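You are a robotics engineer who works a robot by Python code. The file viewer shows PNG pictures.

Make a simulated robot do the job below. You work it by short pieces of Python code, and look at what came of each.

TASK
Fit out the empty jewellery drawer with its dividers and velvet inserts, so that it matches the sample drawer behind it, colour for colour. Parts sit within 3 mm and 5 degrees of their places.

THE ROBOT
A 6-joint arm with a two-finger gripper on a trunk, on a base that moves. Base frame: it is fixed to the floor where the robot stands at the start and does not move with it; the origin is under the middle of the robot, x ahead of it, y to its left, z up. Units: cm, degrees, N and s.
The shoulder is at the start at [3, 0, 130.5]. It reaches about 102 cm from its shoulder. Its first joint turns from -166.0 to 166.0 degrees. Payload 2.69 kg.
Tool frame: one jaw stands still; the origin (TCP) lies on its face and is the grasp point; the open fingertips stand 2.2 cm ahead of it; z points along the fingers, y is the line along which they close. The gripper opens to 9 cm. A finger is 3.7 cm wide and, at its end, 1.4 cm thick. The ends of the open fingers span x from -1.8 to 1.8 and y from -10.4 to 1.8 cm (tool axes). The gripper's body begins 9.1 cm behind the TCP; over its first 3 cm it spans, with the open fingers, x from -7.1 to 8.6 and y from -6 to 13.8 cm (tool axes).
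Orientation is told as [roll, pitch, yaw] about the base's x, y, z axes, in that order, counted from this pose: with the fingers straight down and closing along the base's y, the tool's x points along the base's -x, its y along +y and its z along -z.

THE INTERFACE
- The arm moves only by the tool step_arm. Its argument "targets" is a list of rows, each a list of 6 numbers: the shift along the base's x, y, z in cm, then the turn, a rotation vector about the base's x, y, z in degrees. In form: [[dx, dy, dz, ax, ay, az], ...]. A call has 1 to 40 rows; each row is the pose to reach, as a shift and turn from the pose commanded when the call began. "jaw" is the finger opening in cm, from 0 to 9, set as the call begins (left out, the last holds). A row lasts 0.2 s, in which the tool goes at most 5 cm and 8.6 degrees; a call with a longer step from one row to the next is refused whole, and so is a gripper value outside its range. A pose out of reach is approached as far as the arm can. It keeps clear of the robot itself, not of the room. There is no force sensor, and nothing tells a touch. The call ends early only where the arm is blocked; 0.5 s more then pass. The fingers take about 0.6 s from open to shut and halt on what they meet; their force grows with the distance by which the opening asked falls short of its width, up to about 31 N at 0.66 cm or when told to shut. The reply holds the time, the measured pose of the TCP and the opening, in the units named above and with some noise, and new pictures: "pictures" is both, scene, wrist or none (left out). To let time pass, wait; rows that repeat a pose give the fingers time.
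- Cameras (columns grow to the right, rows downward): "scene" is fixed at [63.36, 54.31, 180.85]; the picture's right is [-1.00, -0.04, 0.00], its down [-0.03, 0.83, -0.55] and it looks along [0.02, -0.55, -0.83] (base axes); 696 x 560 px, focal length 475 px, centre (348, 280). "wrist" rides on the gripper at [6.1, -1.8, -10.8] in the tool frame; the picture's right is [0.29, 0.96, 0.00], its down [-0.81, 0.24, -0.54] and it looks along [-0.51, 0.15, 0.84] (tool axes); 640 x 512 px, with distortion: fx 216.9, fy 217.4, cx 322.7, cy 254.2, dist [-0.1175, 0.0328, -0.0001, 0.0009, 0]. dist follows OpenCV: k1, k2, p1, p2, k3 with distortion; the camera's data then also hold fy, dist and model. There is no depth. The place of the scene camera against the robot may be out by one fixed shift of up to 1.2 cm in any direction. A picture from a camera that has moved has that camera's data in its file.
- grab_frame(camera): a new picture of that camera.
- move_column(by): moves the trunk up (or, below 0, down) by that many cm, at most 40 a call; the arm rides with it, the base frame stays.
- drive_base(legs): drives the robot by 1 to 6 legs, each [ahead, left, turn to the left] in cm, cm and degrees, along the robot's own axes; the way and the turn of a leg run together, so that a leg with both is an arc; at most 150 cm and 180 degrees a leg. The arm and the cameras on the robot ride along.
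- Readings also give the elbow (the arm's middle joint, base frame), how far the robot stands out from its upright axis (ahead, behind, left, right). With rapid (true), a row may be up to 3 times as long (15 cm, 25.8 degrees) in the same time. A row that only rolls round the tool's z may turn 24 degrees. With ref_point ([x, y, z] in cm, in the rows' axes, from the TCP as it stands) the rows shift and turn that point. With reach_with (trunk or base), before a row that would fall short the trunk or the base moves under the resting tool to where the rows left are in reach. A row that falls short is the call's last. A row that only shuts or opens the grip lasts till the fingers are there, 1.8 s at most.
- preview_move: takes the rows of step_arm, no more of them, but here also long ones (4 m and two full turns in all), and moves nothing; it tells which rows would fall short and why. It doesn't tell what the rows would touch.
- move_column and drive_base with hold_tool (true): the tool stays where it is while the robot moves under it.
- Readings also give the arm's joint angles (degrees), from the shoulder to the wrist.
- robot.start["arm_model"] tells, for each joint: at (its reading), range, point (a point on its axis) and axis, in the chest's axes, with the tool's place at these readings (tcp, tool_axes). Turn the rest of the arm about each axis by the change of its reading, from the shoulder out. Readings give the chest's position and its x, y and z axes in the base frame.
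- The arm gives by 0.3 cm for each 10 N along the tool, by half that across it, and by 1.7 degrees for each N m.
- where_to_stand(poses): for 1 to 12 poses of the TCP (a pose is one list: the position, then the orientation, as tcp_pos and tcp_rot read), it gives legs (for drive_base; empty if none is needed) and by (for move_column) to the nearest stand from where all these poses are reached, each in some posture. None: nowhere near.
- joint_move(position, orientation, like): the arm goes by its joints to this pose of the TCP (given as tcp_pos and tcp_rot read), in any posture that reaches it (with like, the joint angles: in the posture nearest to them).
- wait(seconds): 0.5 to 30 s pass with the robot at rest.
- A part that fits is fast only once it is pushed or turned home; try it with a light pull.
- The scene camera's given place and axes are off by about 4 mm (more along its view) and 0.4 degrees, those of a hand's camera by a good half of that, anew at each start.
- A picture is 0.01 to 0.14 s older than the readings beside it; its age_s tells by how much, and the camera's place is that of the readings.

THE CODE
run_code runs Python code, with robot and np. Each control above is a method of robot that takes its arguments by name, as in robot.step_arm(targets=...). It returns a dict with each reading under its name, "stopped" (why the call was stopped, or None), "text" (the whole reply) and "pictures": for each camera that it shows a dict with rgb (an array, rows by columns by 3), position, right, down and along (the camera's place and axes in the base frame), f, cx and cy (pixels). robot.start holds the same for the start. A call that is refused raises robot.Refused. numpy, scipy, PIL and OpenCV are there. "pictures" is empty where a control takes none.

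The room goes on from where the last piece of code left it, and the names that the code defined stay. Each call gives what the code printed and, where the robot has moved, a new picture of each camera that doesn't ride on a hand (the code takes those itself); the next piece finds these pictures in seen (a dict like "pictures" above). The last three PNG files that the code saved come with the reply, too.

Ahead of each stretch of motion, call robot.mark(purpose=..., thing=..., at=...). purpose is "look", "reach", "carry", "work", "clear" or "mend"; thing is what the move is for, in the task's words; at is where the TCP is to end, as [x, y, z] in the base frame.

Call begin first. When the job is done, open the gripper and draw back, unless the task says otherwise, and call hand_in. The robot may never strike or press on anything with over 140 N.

Request:
begin()

```text
The code runs in /workdir/runs/start0.
clock: 0.0
tcp_pos: [25.84, -39.9, 113.2]
tcp_rot: [0.2, 0.0, -0.1]
grip_width: 9.02
joint angles: [60.2, 25.3, 0.0, 119.6, 0.0, 35.0, -60.2]
elbow: [13.88, -18.22, 165.24]
trunk travel left (down, up): [-37.4, 16.6]
robot x, y, heading: [0.03, -0.01, -0.2]
stands out: [34.5, 27.0, 27.0, 50.6]
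chest position: [0.14, -0.27, 130.41]
chest axes: [[1.0, 0.0, -0.0016], [0.0, 1.0, 0.0021], [0.0016, -0.0021, 1.0]]
at 0 s; pictures: scene
```

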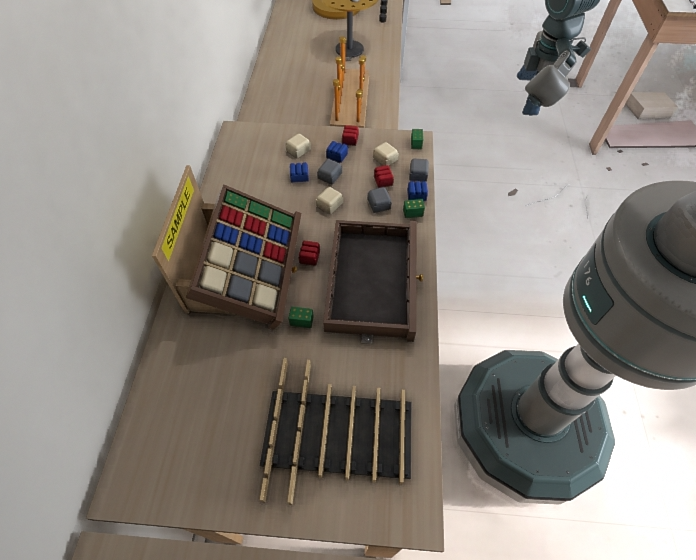

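```python
from PIL import Image
import cv2, json
s=robot.start
print({k:v for k,v in s.items() if k not in('pictures',)})
p=s['pictures']['scene']
print({k:v for k,v in p.items() if k!='rgb'})
r=robot.grab_frame(camera='scene')
print(r.keys())
def crop(img,box,sc,name):
    im=Image.fromarray(img).crop(box)
    im=im.resize((im.width*sc,im.height*sc),Image.LANCZOS); im.save(name)
# average frames
ims=[robot.grab_frame(camera='scene')['pictures']['scene']['rgb'].astype(float) for i in range(8)]
avg=np.mean(ims,0).round().astype(np.uint8)
crop(avg,(140,110,450,350),4,'a.png')
crop(avg,(240,340,440,520),6,'b.png')
w=robot.grab_frame(camera='wrist')['pictures']['wrist']
Image.fromarray(w['rgb']).save('w.png')
print({k:v for k,v in w.items() if k!='rgb'})
```

```text
{'stopped': None, 'text': 'clock: 0.0\ntcp_pos: [25.84, -39.9, 113.2]\ntcp_rot: [0.2, 0.0, -0.1]\ngrip_width: 9.02\njoint angles: [60.2, 25.3, 0.0, 119.6, 0.0, 35.0, -60.2]\nelbow: [13.88, -18.22, 165.24]\ntrunk travel left (down, up): [-37.4, 16.6]\nrobot x, y, heading: [0.03, -0.01, -0.2]\nstands out: [34.5, 27.0, 27.0, 50.6]\nchest position: [0.14, -0.27, 130.41]\nchest axes: [[1.0, 0.0, -0.0016], [0.0, 1.0, 0.0021], [0.0016, -0.0021, 1.0]]', 'clock': 0.0, 'tcp_pos': [25.84, -39.9, 113.2], 'tcp_rot': [0.2, 0.0, -0.1], 'grip_width': 9.02, 'joint angles': [60.2, 25.3, 0.0, 119.6, 0.0, 35.0, -60.2], 'elbow': [13.88, -18.22, 165.24], 'trunk travel left (down, up)': [-37.4, 16.6], 'robot x, y, heading': [0.03, -0.01, -0.2], 'stands out': [34.5, 27.0, 27.0, 50.6], 'chest position': [0.14, -0.27, 130.41], 'chest axes': [[1.0, 0.0, -0.0016], [0.0, 1.0, 0.0021], [0.0016, -0.0021, 1.0]], 'arm_model': {'at': [60.23, 25.31, 0.0, 119.57, -0.01, 35.05, -60.23], 'range': [[-164.0, 164.0], [-84.0, 118.0], [0.0, 0.0], [2.0, 147.0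], [-164.0, 164.0], [-115.0, 115.0], [-172.0, 172.0]], 'point': [[2.82, 0.24, -17.24], [2.79, 0.27, 0.07], [5.36, -4.22, 11.08], [13.12, -17.81, 35.1], [18.16, -26.62, 27.6], [25.47, -39.37, 6.81], [25.48, -39.39, -0.19]], 'axis': [[0.0016, -0.0021, -1.0], [0.868, 0.4965, 0.0003], [0.0, 0.0, 0.0], [0.868, 0.4965, 0.0003], [0.2869, -0.501, -0.8165], [0.8679, 0.4967, 0.0002], [0.002, -0.0032, -1.0]], 'slides': [False, False, False, False, False, False, False], 'tcp': [25.52, -39.45, -16.99], 'tool_axes': [[-1.0, -0.0001, -0.002], [-0.0001, 1.0, -0.0032], [0.002, -0.0032, -1.0]]}}
{'position': array([ 63.36,  54.31, 180.85]), 'right': array([-0.9991, -0.0416,  0.    ]), 'down': array([-0.0347,  0.8339, -0.5508]), 'along': array([ 0.0229, -0.5503, -0.8347]), 'f': 474.9, 'cx': 348.0, 'cy': 280.0, 'age_s': 0.044}
dict_keys(['stopped', 'text', 'taken', 'pictures'])
{'position': array([ 19.74, -41.73, 123.96]), 'right': array([-0.2874,  0.9578,  0.0015]), 'down': array([0.8099, 0.2423, 0.5342]), 'along': array([ 0.5113,  0.1548, -0.8454]), 'f': 216.9, 'cx': 322.7, 'cy': 254.2, 'fy': 217.4, 'dist': array([-1.175e-01,  3.280e-02, -1.000e-04,  9.000e-04,  0.000e+00]), 'model': 'radial', 'age_s': 0.035}
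at 0 s; pictures: a.png, b.png, w.png
```

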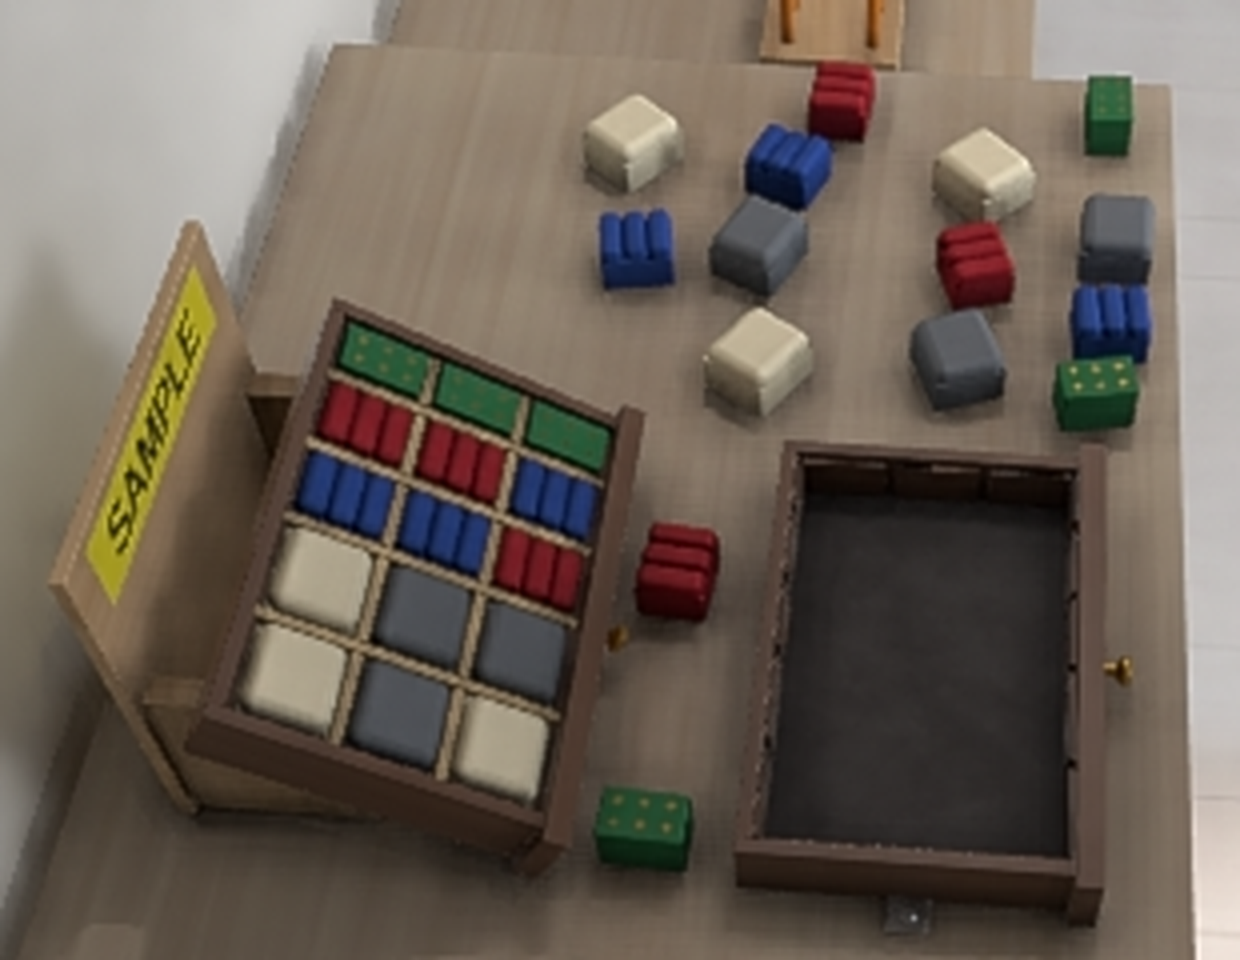

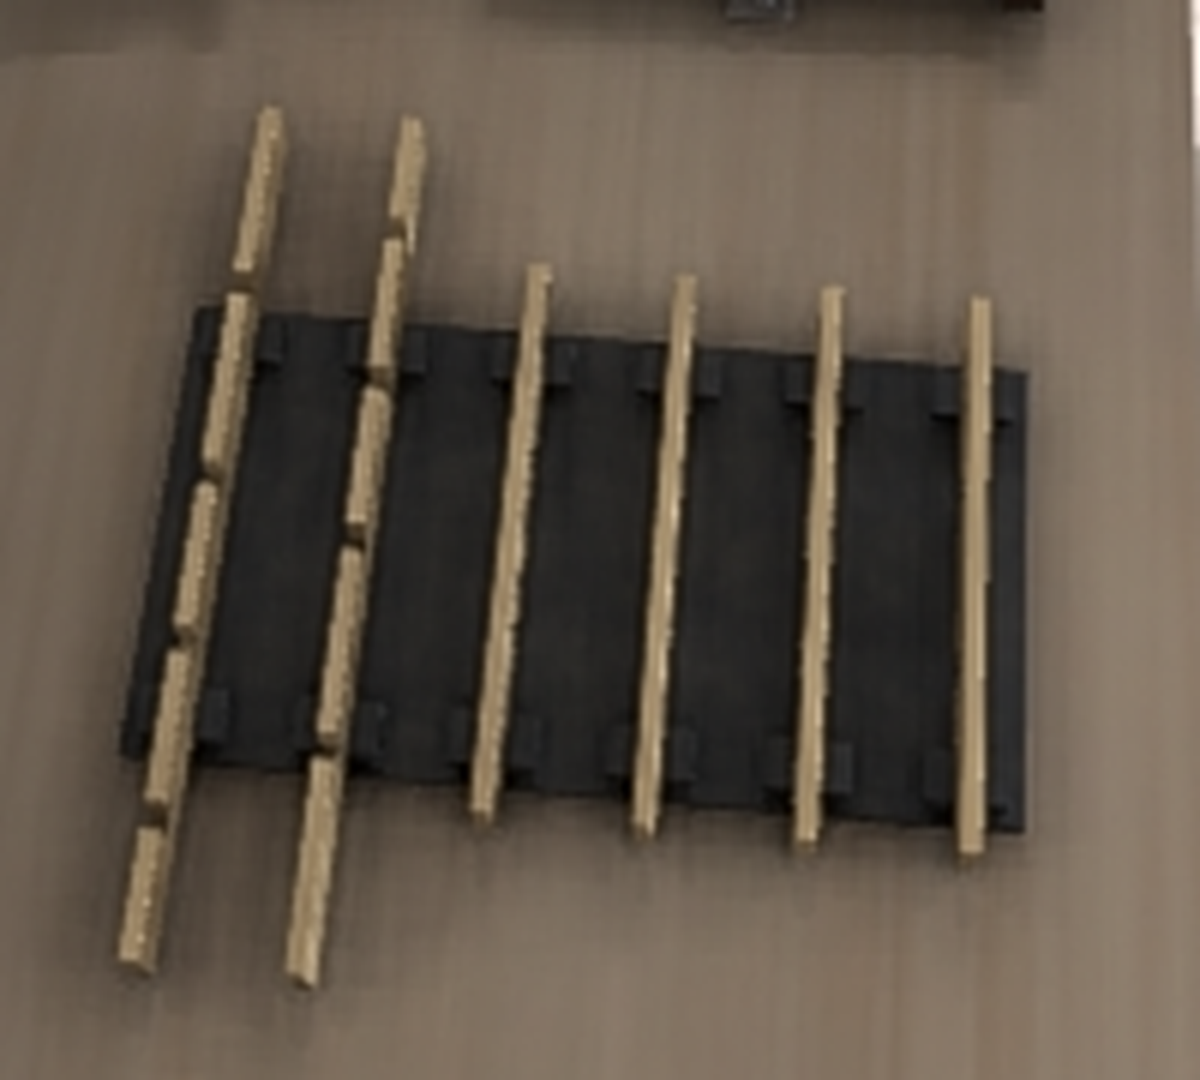

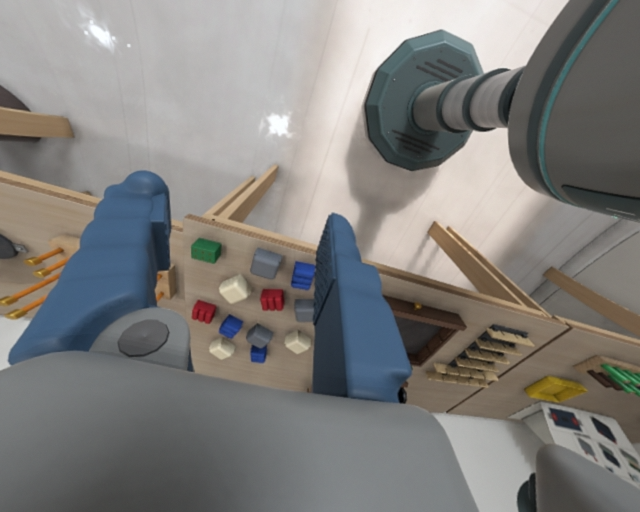

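```python
from scipy.spatial.transform import Rotation as Rot
from scipy.optimize import least_squares
def grab(cam,n=6):
    ps=[robot.grab_frame(camera=cam)['pictures'][cam] for i in range(n)]
    p=dict(ps[-1]); p['rgb']=np.mean([q['rgb'].astype(float) for q in ps],0).round().astype(np.uint8)
    for k in ('position','right','down','along'): p[k]=np.mean([q[k] for q in ps],0)
    return p
def camR(p):
    R=np.array([p['right'],p['down'],p['along']],float)
    U,_,Vt=np.linalg.svd(R); return U@Vt
def proj(p,P):
    P=np.atleast_2d(np.array(P,float)); c=(P-p['position'])@camR(p).T
    x=c[:,0]/c[:,2]; y=c[:,1]/c[:,2]
    if 'dist' in p:
        k1,k2,p1,p2,k3=p['dist']; r2=x*x+y*y; f=1+k1*r2+k2*r2*r2+k3*r2**3
        x,y=x*f+2*p1*x*y+p2*(r2+2*x*x), y*f+p1*(r2+2*y*y)+2*p2*x*y
    return np.stack([p['f']*x+p['cx'],p.get('fy',p['f'])*y+p['cy']],1)
def ray(p,uv):
    uv=np.atleast_2d(np.array(uv,float))
    xd=(uv[:,0]-p['cx'])/p['f']; yd=(uv[:,1]-p['cy'])/p.get('fy',p['f'])
    x,y=xd.copy(),yd.copy()
    if 'dist' in p:
        k1,k2,p1,p2,k3=p['dist']
        for i in range(60):
            r2=x*x+y*y; f=1+k1*r2+k2*r2*r2+k3*r2**3
            x,y=(xd-(2*p1*x*y+p2*(r2+2*x*x)))/f,(yd-(p1*(r2+2*y*y)+2*p2*x*y))/f
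    d=np.stack([x,y,np.ones_like(x)],1)@camR(p)
    return d/np.linalg.norm(d,axis=1,keepdims=True)
def onz(p,uv,z):
    d=ray(p,uv); t=(z-p['position'][2])/d[:,2]
    return p['position']+d*t[:,None]
def tri(obs):
    A=np.zeros((3,3));b=np.zeros(3)
    for p,uv in obs:
        d=ray(p,uv)[0]; M=np.eye(3)-np.outer(d,d); A+=M; b+=M@p['position']
    X=np.linalg.solve(A,b)
    return X,[np.round(proj(p,X)[0]-np.array(uv),2) for p,uv in obs]
from PIL import ImageDraw
def zoom(img,box,sc,name,grid=10,pts=None,gain=1.0,gamma=1.0,lines=None):
    a=img.astype(float)/255; a=np.clip((a*gain),0,1)**gamma
    im=Image.fromarray((a*255).astype(np.uint8)).crop(box)
    im=im.resize((im.width*sc,im.height*sc),Image.BICUBIC); d=ImageDraw.Draw(im)
    f=lambda u,v:((u-box[0]+.5)*sc,(v-box[1]+.5)*sc)
    if grid:
        for u in range((box[0]//grid+1)*grid,box[2],grid):
            x=f(u,0)[0]; d.line([(x,0),(x,8)],fill='yellow'); d.text((x-8,9),str(u),fill='yellow')
        for v in range((box[1]//grid+1)*grid,box[3],grid):
            y=f(0,v)[1]; d.line([(0,y),(8,y)],fill='yellow'); d.text((10,y-5),str(v),fill='yellow')
    if pts is not None:
        for u,v in pts:
            x,y=f(u,v); d.ellipse([x-2,y-2,x+2,y+2],fill='magenta')
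    if lines is not None:
        for L in lines: d.line([f(*q) for q in L],fill='cyan')
    im.save(name)
S0=grab('scene',16); W0=grab('wrist',10)
zoom(W0['rgb'],(170,200,340,400),6,'a.png')
zoom(W0['rgb'],(370,270,580,430),6,'b.png')
zoom(S0['rgb'],(310,205,440,355),8,'c.png',gamma=0.6)
```

```text
at 0 s; pictures: a.png, b.png, c.png
```

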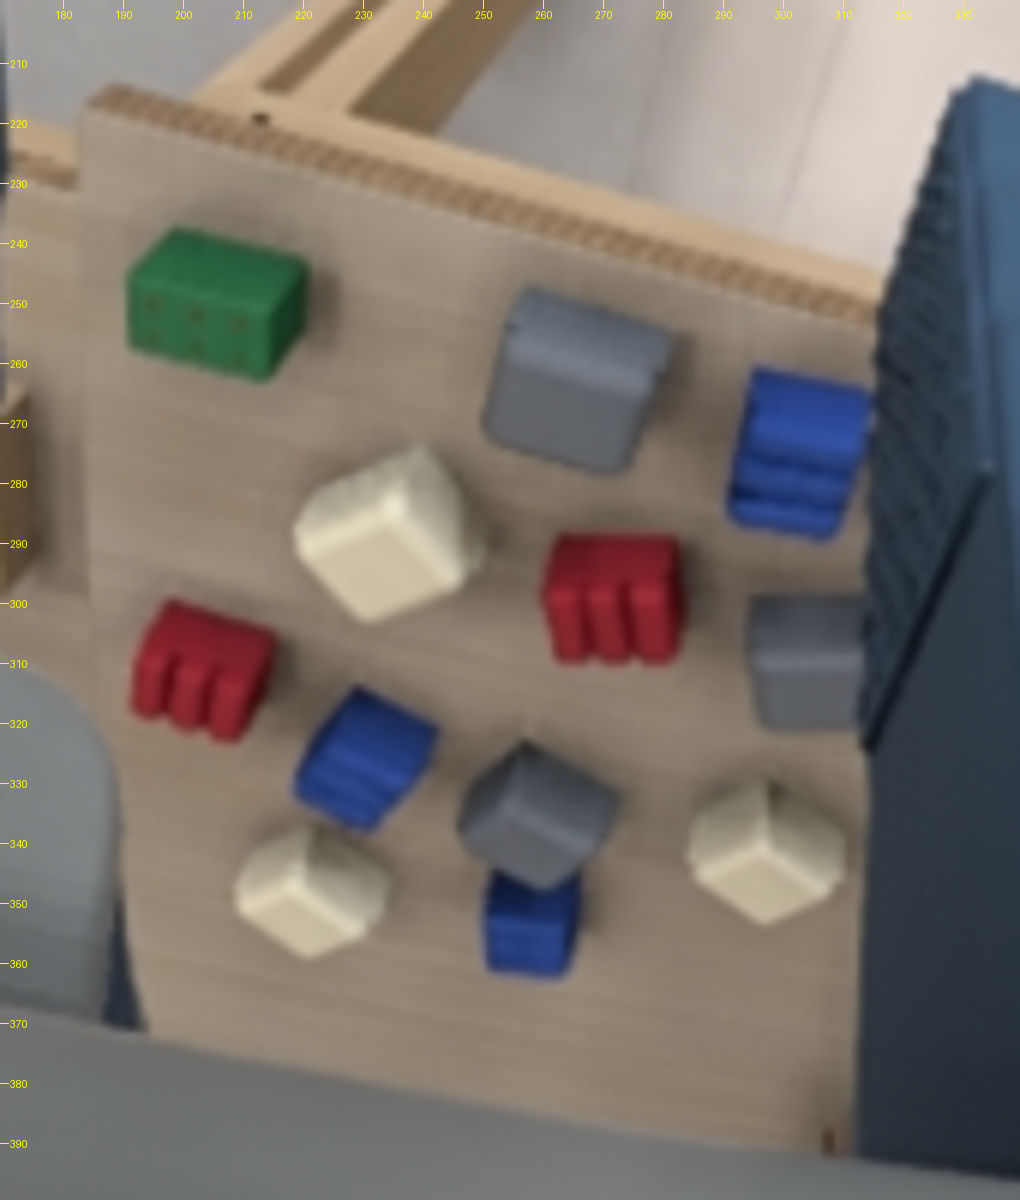

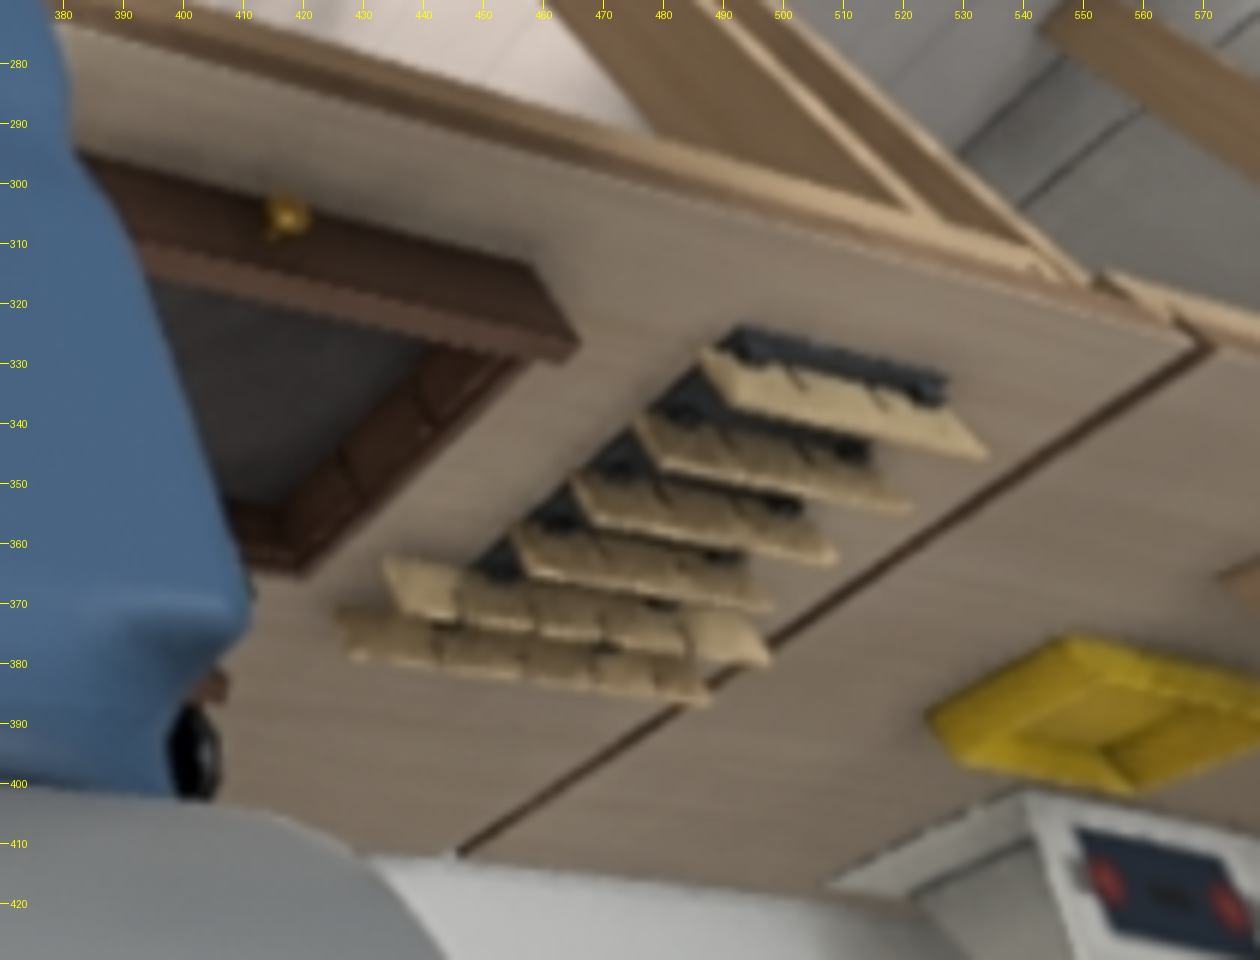

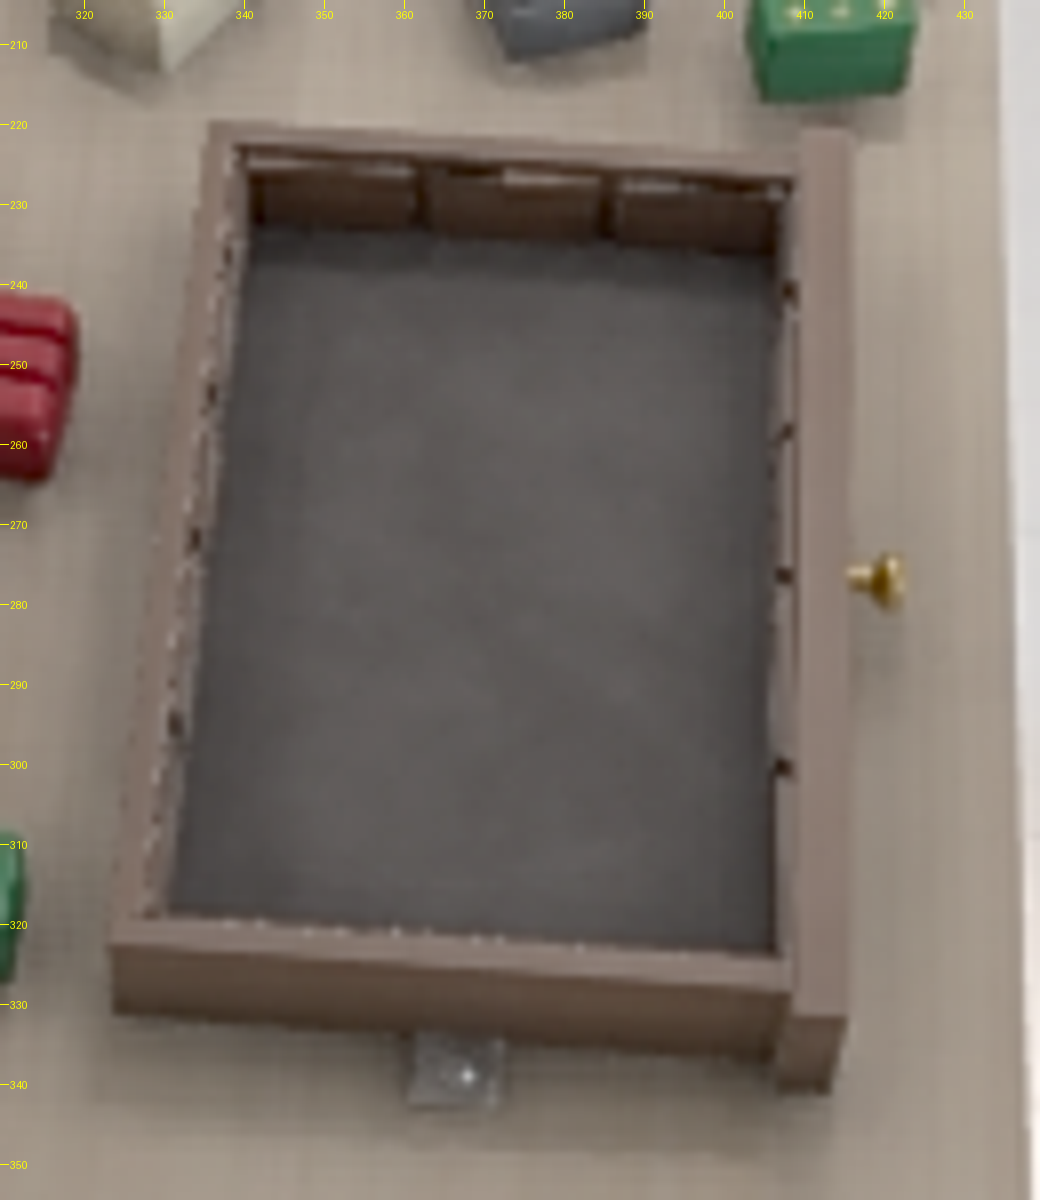

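```python
np.set_printoptions(precision=2,suppress=True,linewidth=160)
pairs={'tablecorner':((432.5,131.3),(183.5,217)),'knob':((420.5,277),(417.3,305.5)),'front top corner':((415,331.7),(466,326.3)),'front bottom':((413,341),(457.8,313.6)),
'green top':((417,135),(202,255)),'tablecorner2':((443,551),(568,327)),'div end':((402,482),(534,345)),'div end2':((403.5,389.5),(493,336))}
for k,(a,b) in pairs.items(): print(k,*tri([(S0,a),(W0,b)]))
zoom(S0['rgb'],(180,175,325,335),7,'a.png',gamma=0.8)
zoom(S0['rgb'],(275,115,440,225),7,'b.png',gamma=0.8)
zoom(S0['rgb'],(250,345,425,515),7,'c.png',gamma=0.7)
```

```text
tablecorner [ 42.61 -63.67  85.44] [array([-0.  , -0.01]), array([ 0.01, -0.01])]
knob [49.01 -8.92 87.54] [array([-0.77, -0.53]), array([ 0.71, -0.58])]
front top corner [51.04  6.56 89.25] [array([-0.74, -0.44]), array([ 0.59, -0.42])]
front bottom [51.01  6.6  84.86] [array([-0.86, -0.51]), array([ 0.67, -0.48])]
green top [ 47.99 -58.17  88.66] [array([-0.3 , -0.69]), array([ 0.95, -0.63])]
tablecorner2 [47.15 47.27 84.54] [array([-1.64, -0.73]), array([ 1.19, -0.38])]
div end [54.37 36.82 87.96] [array([-0.95, -0.49]), array([ 0.64, -0.29])]
div end2 [53.69 19.27 88.2 ] [array([-0.7 , -0.39]), array([ 0.5 , -0.31])]
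at 0 s; pictures: a.png, b.png, c.png
```

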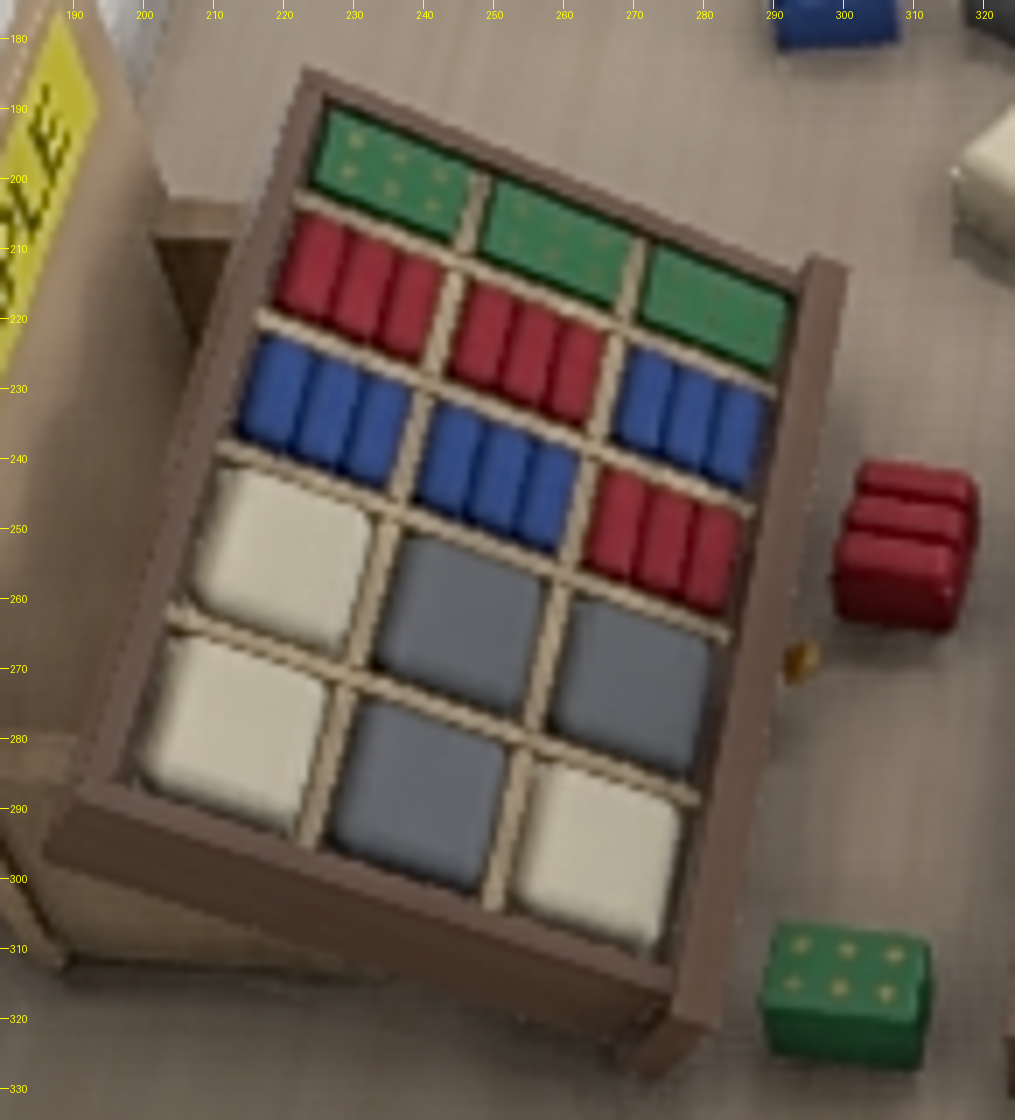

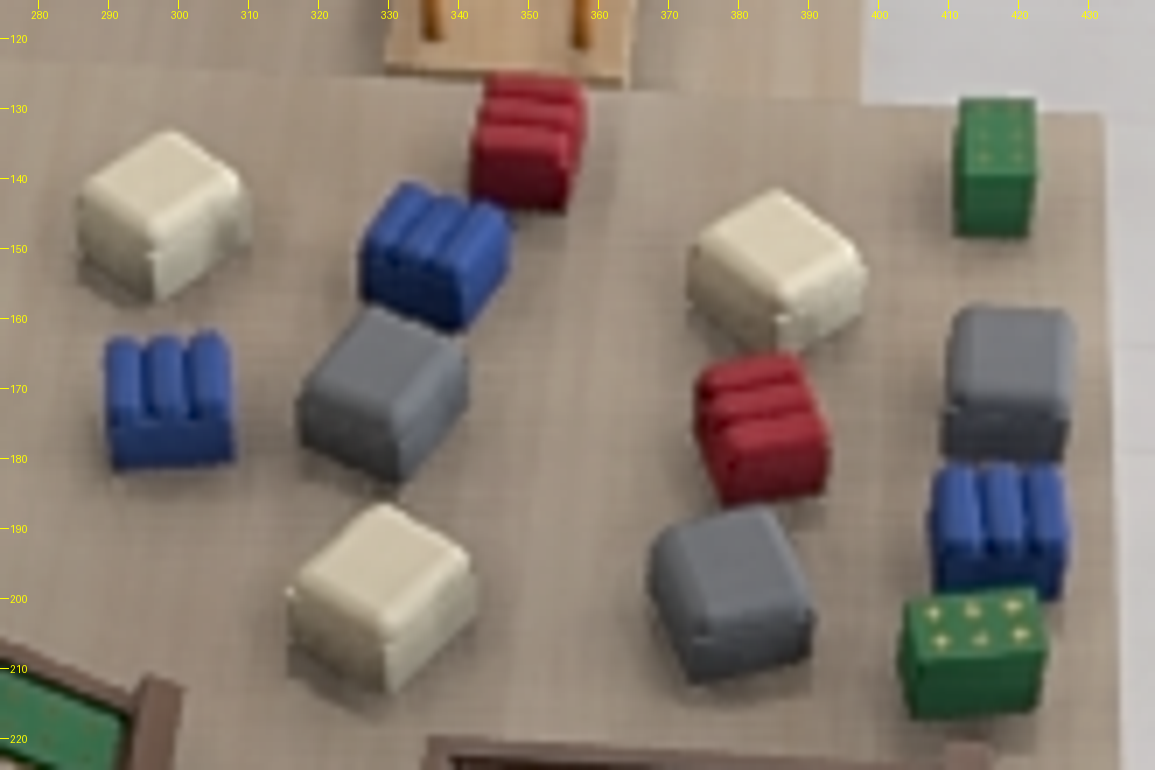

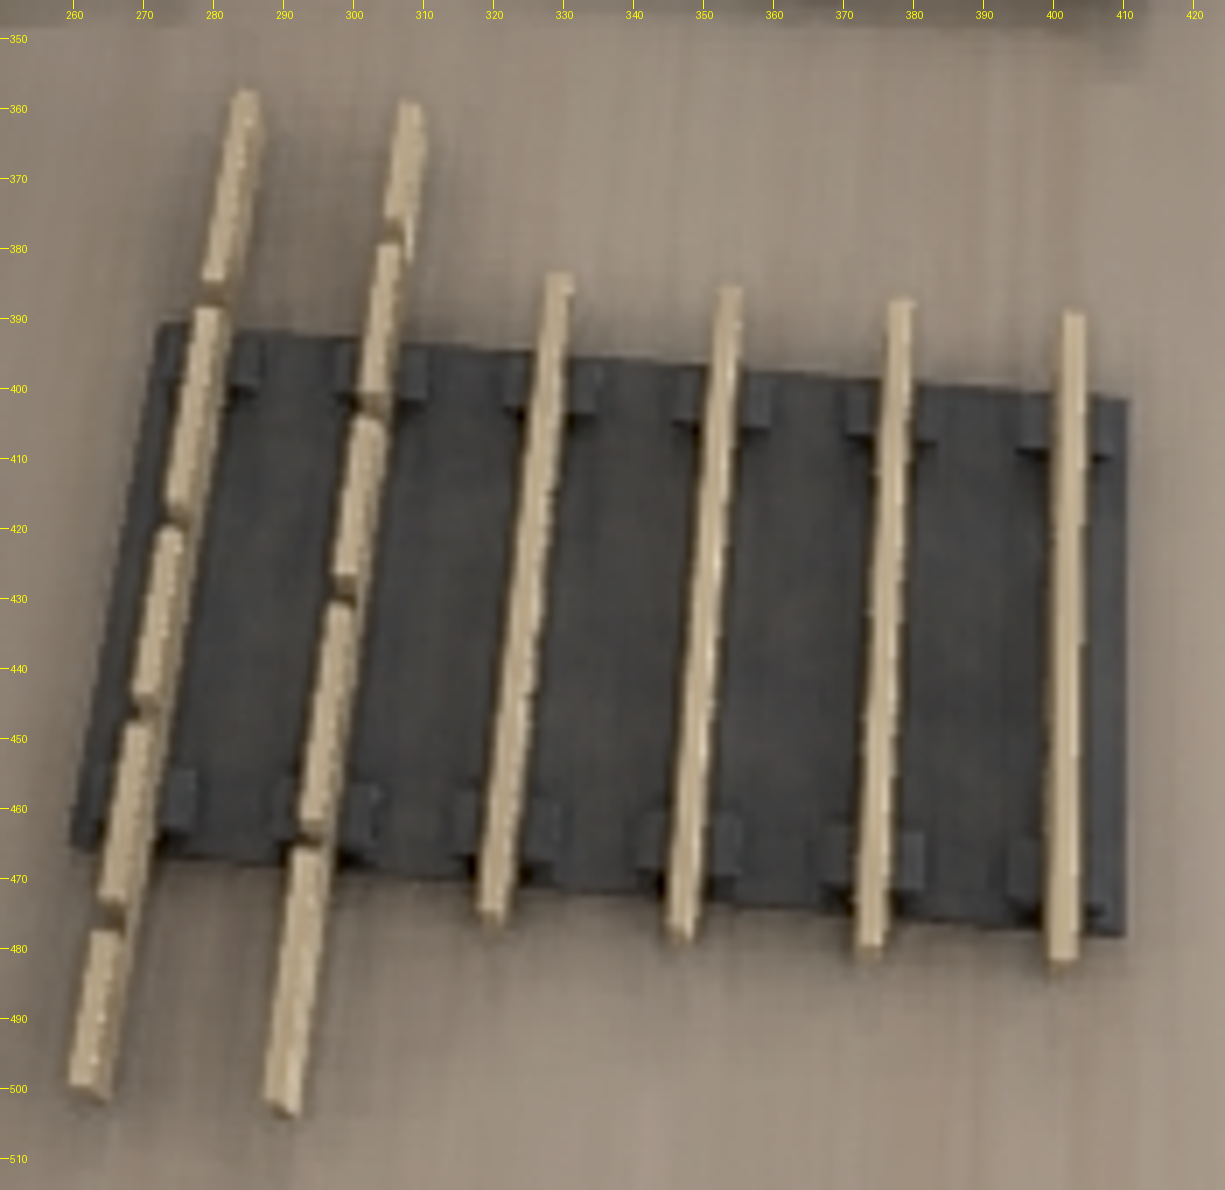

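```python
print('long A',onz(S0,[(284.7,357.5),(279.7,386.5),(274.5,418),(270,445.5),(265,475),(261.8,499.5)],88.3))
print('long B',onz(S0,[(308,359),(305.2,377.5),(302.2,402.5),(298.7,428.5),(294,463.7),(289.5,502)],88.3))
for a,b in [((329.3,383.4),(319.7,475.5)),((353.6,385.4),(346.7,478)),((378,387.2),(374,480)),((402.8,389),(401.1,482))]:
    q=onz(S0,[a,b],88.3); print(q.ravel(),q.mean(0),np.linalg.norm(q[1]-q[0]),np.degrees(np.arctan2(*(q[1]-q[0])[:2])))
print('drawer outer',onz(S0,[(335.7,219.7),(409.5,223.3),(408.5,328.3),(323.2,322)],88.8))
print('drawer inner',onz(S0,[(339,222.8),(409,226.7),(408.5,324.3),(327.5,318.5)],88.8))
print('slots front',onz(S0,[(408,240.7),(407.7,258.3),(407.4,276.3),(407.3,300.3)],88.2))
print('slots back',onz(S0,[(338,236),(336,253.7),(333.8,271.7),(331.3,295)],88.2))
print('slots -y',onz(S0,[(362.3,226),(385.7,227.3)],88.2))
print('floor',onz(S0,[(340.7,232.7),(406.5,236.5)],85.6))
ins0={'cream1':(297.5,139.5),'red1':(350,130.5),'green1':(416.7,134),'blue1':(336.5,147.5),'cream2':(385,149),'blue2':(298,167),'grey1':(329.5,166),'red2':(383,171),'grey2':(419,164),'blue3':(417,186),'cream3':(329,194),'grey3':(379,194),'green2':(413.7,203.7),'red3':(309,249),'green3':(300,313)}
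for k,v in ins0.items(): print(k,onz(S0,v,88.5)[0])
print(robot.start['arm_model'])
```

```text
long A [[78.42 13.4  88.3 ]
 [78.7  19.8  88.3 ]
 [78.94 26.25 88.3 ]
 [79.13 31.51 88.3 ]
 [79.35 36.81 88.3 ]
 [79.35 40.94 88.3 ]]
long B [[73.48 13.54 88.3 ]
 [73.69 17.66 88.3 ]
 [73.81 22.93 88.3 ]
 [74.   28.09 88.3 ]
 [74.23 34.61 88.3 ]
 [74.36 41.15 88.3 ]]
[68.66 18.72 88.3  69.3  36.48 88.3 ] [68.98 27.6  88.3 ] 17.768971978301398 2.065743229380224
[63.69 18.94 88.3  64.33 36.7  88.3 ] [64.01 27.82 88.3 ] 17.77355674834437 2.0649022808913755
[58.72 19.11 88.3  59.33 36.84 88.3 ] [59.03 27.98 88.3 ] 17.732254701811783 1.9699055598936064
[53.7  19.29 88.3  54.39 36.97 88.3 ] [54.04 28.13 88.3 ] 17.700299341055697 2.2543507757667185
drawer outer [[ 69.76 -24.55  88.8 ]
 [ 51.11 -24.14  88.8 ]
 [ 52.21   5.65  88.8 ]
 [ 70.86   4.88  88.8 ]]
drawer inner [[ 68.87 -23.56  88.8 ]
 [ 51.27 -23.02  88.8 ]
 [ 52.18   4.67  88.8 ]
 [ 69.98   3.97  88.8 ]]
slots front [[ 51.57 -19.02  88.2 ]
 [ 51.79 -13.64  88.2 ]
 [ 52.    -8.4   88.2 ]
 [ 52.2   -1.81  88.2 ]]
slots back [[ 68.94 -19.79  88.2 ]
 [ 69.13 -14.29  88.2 ]
 [ 69.36  -8.99  88.2 ]
 [ 69.55  -2.51  88.2 ]]
slots -y [[ 62.97 -23.26  88.2 ]
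 [ 57.06 -23.08  88.2 ]]
floor [[ 68.46 -22.98  85.6 ]
 [ 51.58 -22.43  85.6 ]]
cream1 [ 82.53 -54.66  88.5 ]
red1 [ 67.5  -59.23  88.5 ]
green1 [ 47.96 -58.5   88.5 ]
blue1 [ 71.06 -51.74  88.5 ]
cream2 [ 57.22 -51.68  88.5 ]
blue2 [ 81.26 -43.39  88.5 ]
grey1 [ 72.58 -44.14  88.5 ]
red2 [ 57.78 -42.8   88.5 ]
grey2 [ 47.8  -45.97  88.5 ]
blue3 [ 48.67 -37.5   88.5 ]
cream3 [ 72.05 -33.61  88.5 ]
grey3 [ 58.83 -34.16  88.5 ]
green2 [ 49.78 -31.09  88.5 ]
red3 [ 75.76 -15.22  88.5 ]
green3 [76.21  2.67 88.5 ]
{'at': [60.23, 25.31, 0.0, 119.57, -0.01, 35.05, -60.23], 'range': [[-164.0, 164.0], [-84.0, 118.0], [0.0, 0.0], [2.0, 147.0], [-164.0, 164.0], [-115.0, 115.0], [-172.0, 172.0]], 'point': [[2.82, 0.24, -17.24], [2.79, 0.27, 0.07], [5.36, -4.22, 11.08], [13.12, -17.81, 35.1], [18.16, -26.62, 27.6], [25.47, -39.37, 6.81], [25.48, -39.39, -0.19]], 'axis': [[0.0016, -0.0021, -1.0], [0.868, 0.4965, 0.0003], [0.0, 0.0, 0.0], [0.868, 0.4965, 0.0003], [0.2869, -0.501, -0.8165], [0.8679, 0.4967, 0.0002], [0.002, -0.0032, -1.0]], 'slides': [False, False, False, False, False, False, False], 'tcp': [25.52, -39.45, -16.99], 'tool_axes': [[-1.0, -0.0001, -0.002], [-0.0001, 1.0, -0.0032], [0.002, -0.0032, -1.0]]}
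at 0 s; pictures: none, as the robot has not moved
```

```python
zoom(S0['rgb'],(500,0,620,130),8,'a.png',gamma=0.7,pts=proj(S0,[[25.84,-39.9,113.2],[25.84,-39.9,111],[25.84,-48.9,111]]))
def tool2base(pos,R,q): return np.array(pos)+np.atleast_2d(q)@R.T
R0=np.diag([-1.,1,-1])
def rotm(rpy): return Rot.from_euler('xyz',rpy,degrees=True).as_matrix()@R0
T=tool2base([25.84,-39.9,113.2],rotm([.2,0,-.1]),[[0,0,0],[1.8,0,2.2],[-1.8,0,2.2],[0,0,2.2],[0,-9,2.2],[0,-10.4,2.2],[0,-9,0],[0,1.8,2.2]])
print(proj(W0,T))
zoom(W0['rgb'],(0,140,440,440),3,'b.png',grid=20,gamma=0.6,pts=proj(W0,T))
print(robot.where_to_stand(poses=[[79,27,88,0,0,90],[54,28,88,0,0,90],[82.5,-54.7,88,0,0,0],[48,-58.5,88,0,0,0],[60,-10,88,0,0,0]])['text'])
```

```text
[[322.41 247.87]
 [330.86 206.04]
 [315.13 253.06]
 [322.51 230.95]
 [186.42 194.82]
 [165.11 189.31]
 [165.33 207.12]
 [348.   237.96]]
legs: [[30.0, -15.0, 0.0]]
by: 0.0
at 0 s; pictures: scene, a.png, b.png
```

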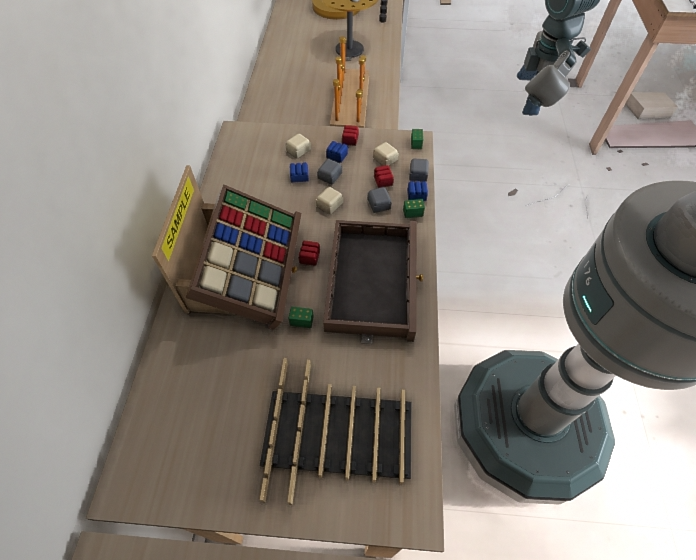

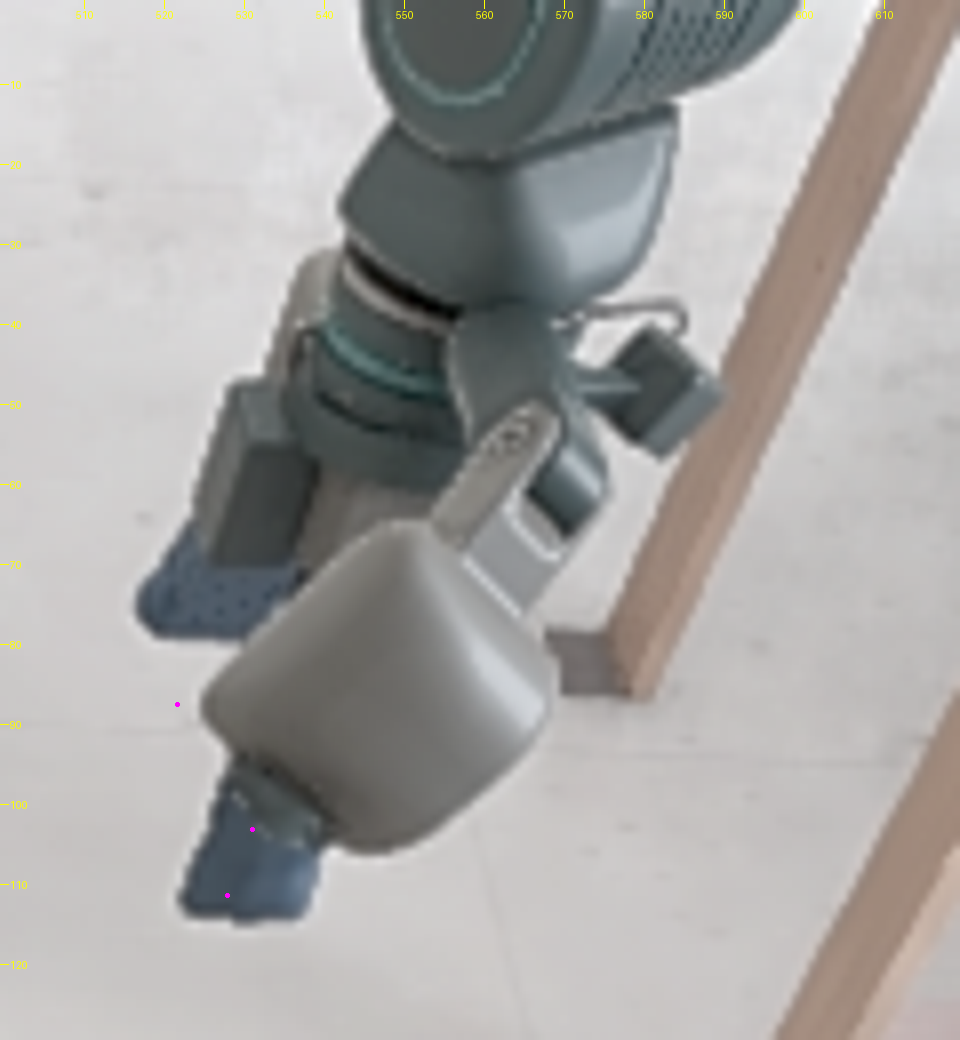

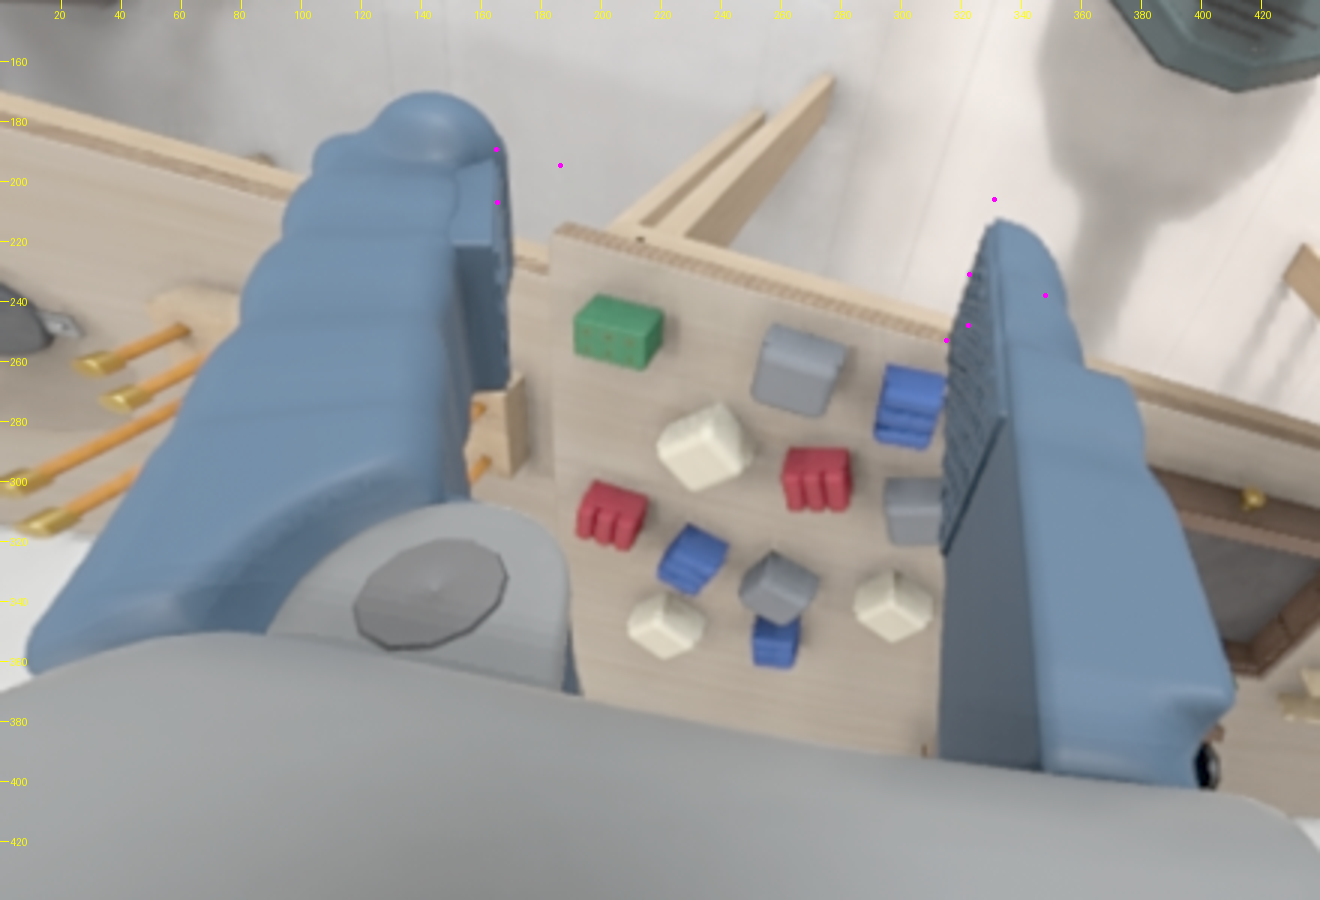

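```python
np.set_printoptions(precision=4,suppress=True,linewidth=160)
ps=[robot.grab_frame(camera='wrist') for i in range(8)]
print(ps[0]['text'], ps[0]['taken'])
for q in ps: q=q['pictures']['wrist']; print(q['position'],q['right'],q['along'])
np.set_printoptions(precision=2,suppress=True,linewidth=160)
Rt=rotm([.2,0,-.1]); print(camR(W0)@Rt, (W0['position']-np.array([25.84,-39.9,113.2]))@Rt)
WT=dict(W0); WT['position']=np.array([6.1,-1.8,-10.8]); M=camR(W0)@Rt; WT['right'],WT['down'],WT['along']=M
def onplane(p,uv,n,c):
    d=ray(p,uv); n=np.array(n,float); t=(c-p['position']@n)/(d@n); return p['position']+d*t[:,None]
print('fixed pad',onplane(WT,[(329,215),(334,278),(315,253),(313,324)],[0,1,0],0))
print('moving near edge',onplane(WT,[(164,192),(163,220),(150,220),(156,268),(168,268),(143,338),(143,170)],[1,0,0],1.5))
zoom(S0['rgb'],(440,160,696,520),3,'a.png',grid=20,lines=[proj(S0,[[r*np.cos(a),r*np.sin(a),z] for a in np.linspace(0,2*np.pi,40)]) for r,z in[(15,115),(15,100),(7,80),(27,10)]])
cur=np.array([25.84,-39.9,113.2])
for base in [(20,-12)]:
  for nm,P,yaw in [('A',(79,27,88),90),('A',(79,27,88),-90),('cream1',(82.5,-54.7,88),-45),('cell',(54,-10,88),90),('cell',(54,-10,88),-90),('cell',(54,-10,95),0),('cell',(54,-10,105),90),('g2',(49.8,-31,88),0),('g2',(49.8,-31,100),90)]:
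    d=np.array(P)-np.array([*base,0])-cur
    print(nm,yaw,robot.preview_move(targets=[[*d,0,0,yaw]])['text'])
```

```text
taken 
[ 19.74 -41.73 123.96] [-0.2874  0.9578  0.0015] [ 0.5113  0.1548 -0.8454]
[ 19.74 -41.73 123.96] [-0.2874  0.9578  0.0015] [ 0.5113  0.1548 -0.8454]
[ 19.74 -41.73 123.96] [-0.2874  0.9578  0.0015] [ 0.5113  0.1548 -0.8454]
[ 19.74 -41.73 123.96] [-0.2874  0.9578  0.0015] [ 0.5113  0.1548 -0.8454]
[ 19.74 -41.73 123.96] [-0.2874  0.9578  0.0015] [ 0.5113  0.1548 -0.8454]
[ 19.74 -41.73 123.96] [-0.2874  0.9578  0.0015] [ 0.5113  0.1548 -0.8454]
[ 19.74 -41.73 123.96] [-0.2874  0.9578  0.0015] [ 0.5113  0.1548 -0.8454]
[ 19.74 -41.73 123.96] [-0.2874  0.9578  0.0015] [ 0.5113  0.1548 -0.8454]
[[ 0.29  0.96  0.  ]
 [-0.81  0.25 -0.53]
 [-0.51  0.15  0.85]] [  6.1   -1.8  -10.77]
fixed pad [[ 1.39  0.    1.66]
 [ 1.52  0.   -4.63]
 [-1.83  0.    2.22]
 [-1.39 -0.   -4.4 ]]
moving near edge [[  1.5   -8.14  -1.33]
 [  1.5   -6.7   -3.67]
 [  1.5   -7.06  -3.89]
 [  1.5   -5.34  -6.18]
 [  1.5   -5.06  -6.06]
 [  1.5   -4.33  -8.25]
 [  1.5  -10.57   0.64]]
A 90 every row is in reach
A -90 every row is in reach
cream1 -45 every row is in reach
cell 90 every row is in reach
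cell -90 every row is in reach
cell 0 every row is in reach
cell 90 every row is in reach
g2 0 every row is in reach
g2 90 every row is in reach
at 0 s; pictures: scene, a.png
```

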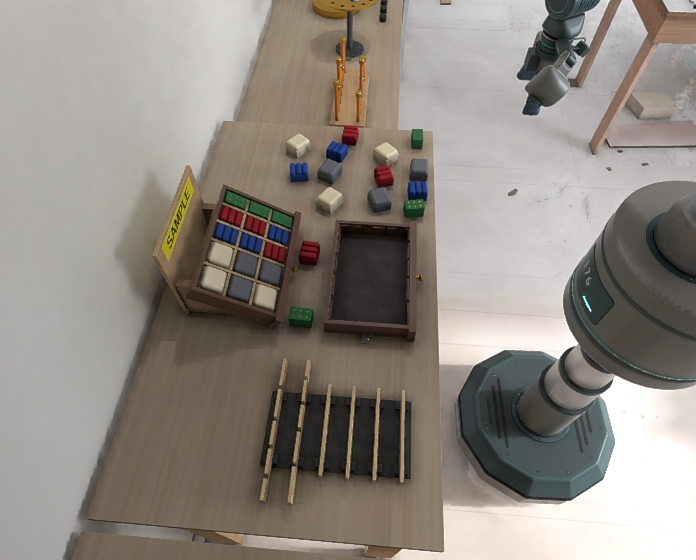

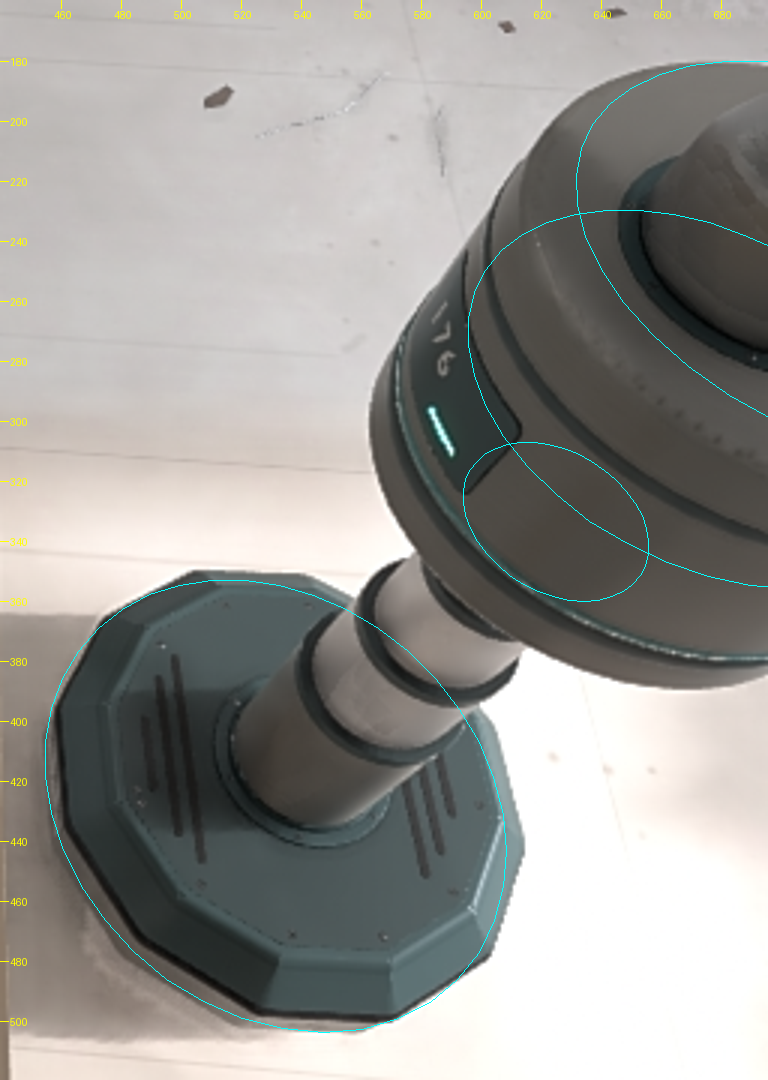

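```python
import pickle,time
LOG=[]; VIEWS={}
VIEWS['W0']=W0
HE_M=camR(W0)@rotm([.2,0,-.1]); HE_t=np.array([6.1,-1.8,-10.78])
def campose_to_tool(p):
    R=camR(p).T@HE_M
    return p['position']-R@HE_t,R
def rpy_of(R): return Rot.from_matrix(R@R0.T).as_euler('xyz',degrees=True)
def measured():
    p=robot.grab_frame(camera='wrist')['pictures']['wrist']
    return campose_to_tool(p)
def report(r):
    P,R=measured(); LOG.append((r['tcp_pos'],r['tcp_rot'],robot.grab_frame(camera='wrist')['pictures']['wrist'].copy()))
    LOG[-1][2].pop('rgb')
    print('t',r['clock'],'tcp',r['tcp_pos'],r['tcp_rot'],'| cam',P,rpy_of(R),'grip',r['grip_width'],'stop',r['stopped'])
def look(name,n=6,save=True):
    p=grab('wrist',n); VIEWS[name]=p
    if save: Image.fromarray(p['rgb']).resize((1280,1024),Image.BICUBIC).save('w_'+name+'.png')
    return p
robot.mark(purpose='reach',thing='long divider',at=[73.9,31.4,89])
r=robot.drive_base(legs=[[20,-12,0]])
print(r['text']); report(r)
look('W1');
```

```text
clock: 2.1
tcp_pos: [46.01, -51.81, 113.23]
tcp_rot: [0.2, 0.1, -0.1]
grip_width: 9.02
joint angles: [60.2, 25.4, 0.0, 119.5, -0.1, 35.2, -60.2]
elbow: [33.47, -30.14, 165.6]
trunk travel left (down, up): [-37.4, 16.6]
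robot x, y, heading: [19.81, -11.56, 0.0]
stands out: [34.5, 27.0, 27.0, 50.7]
chest position: [20.44, -12.0, 130.53]
chest axes: [[1.0, -0.0001, -0.0019], [0.0001, 1.0, 0.0023], [0.0019, -0.0023, 1.0]]
t 2.1 tcp [46.01, -51.81, 113.23] [0.2, 0.1, -0.1] | cam [ 46.13 -51.68 113.1 ] [ 0.31  0.02 -0.01] grip 9.02 stop None
at 2 s; pictures: scene, w_W1.png
```

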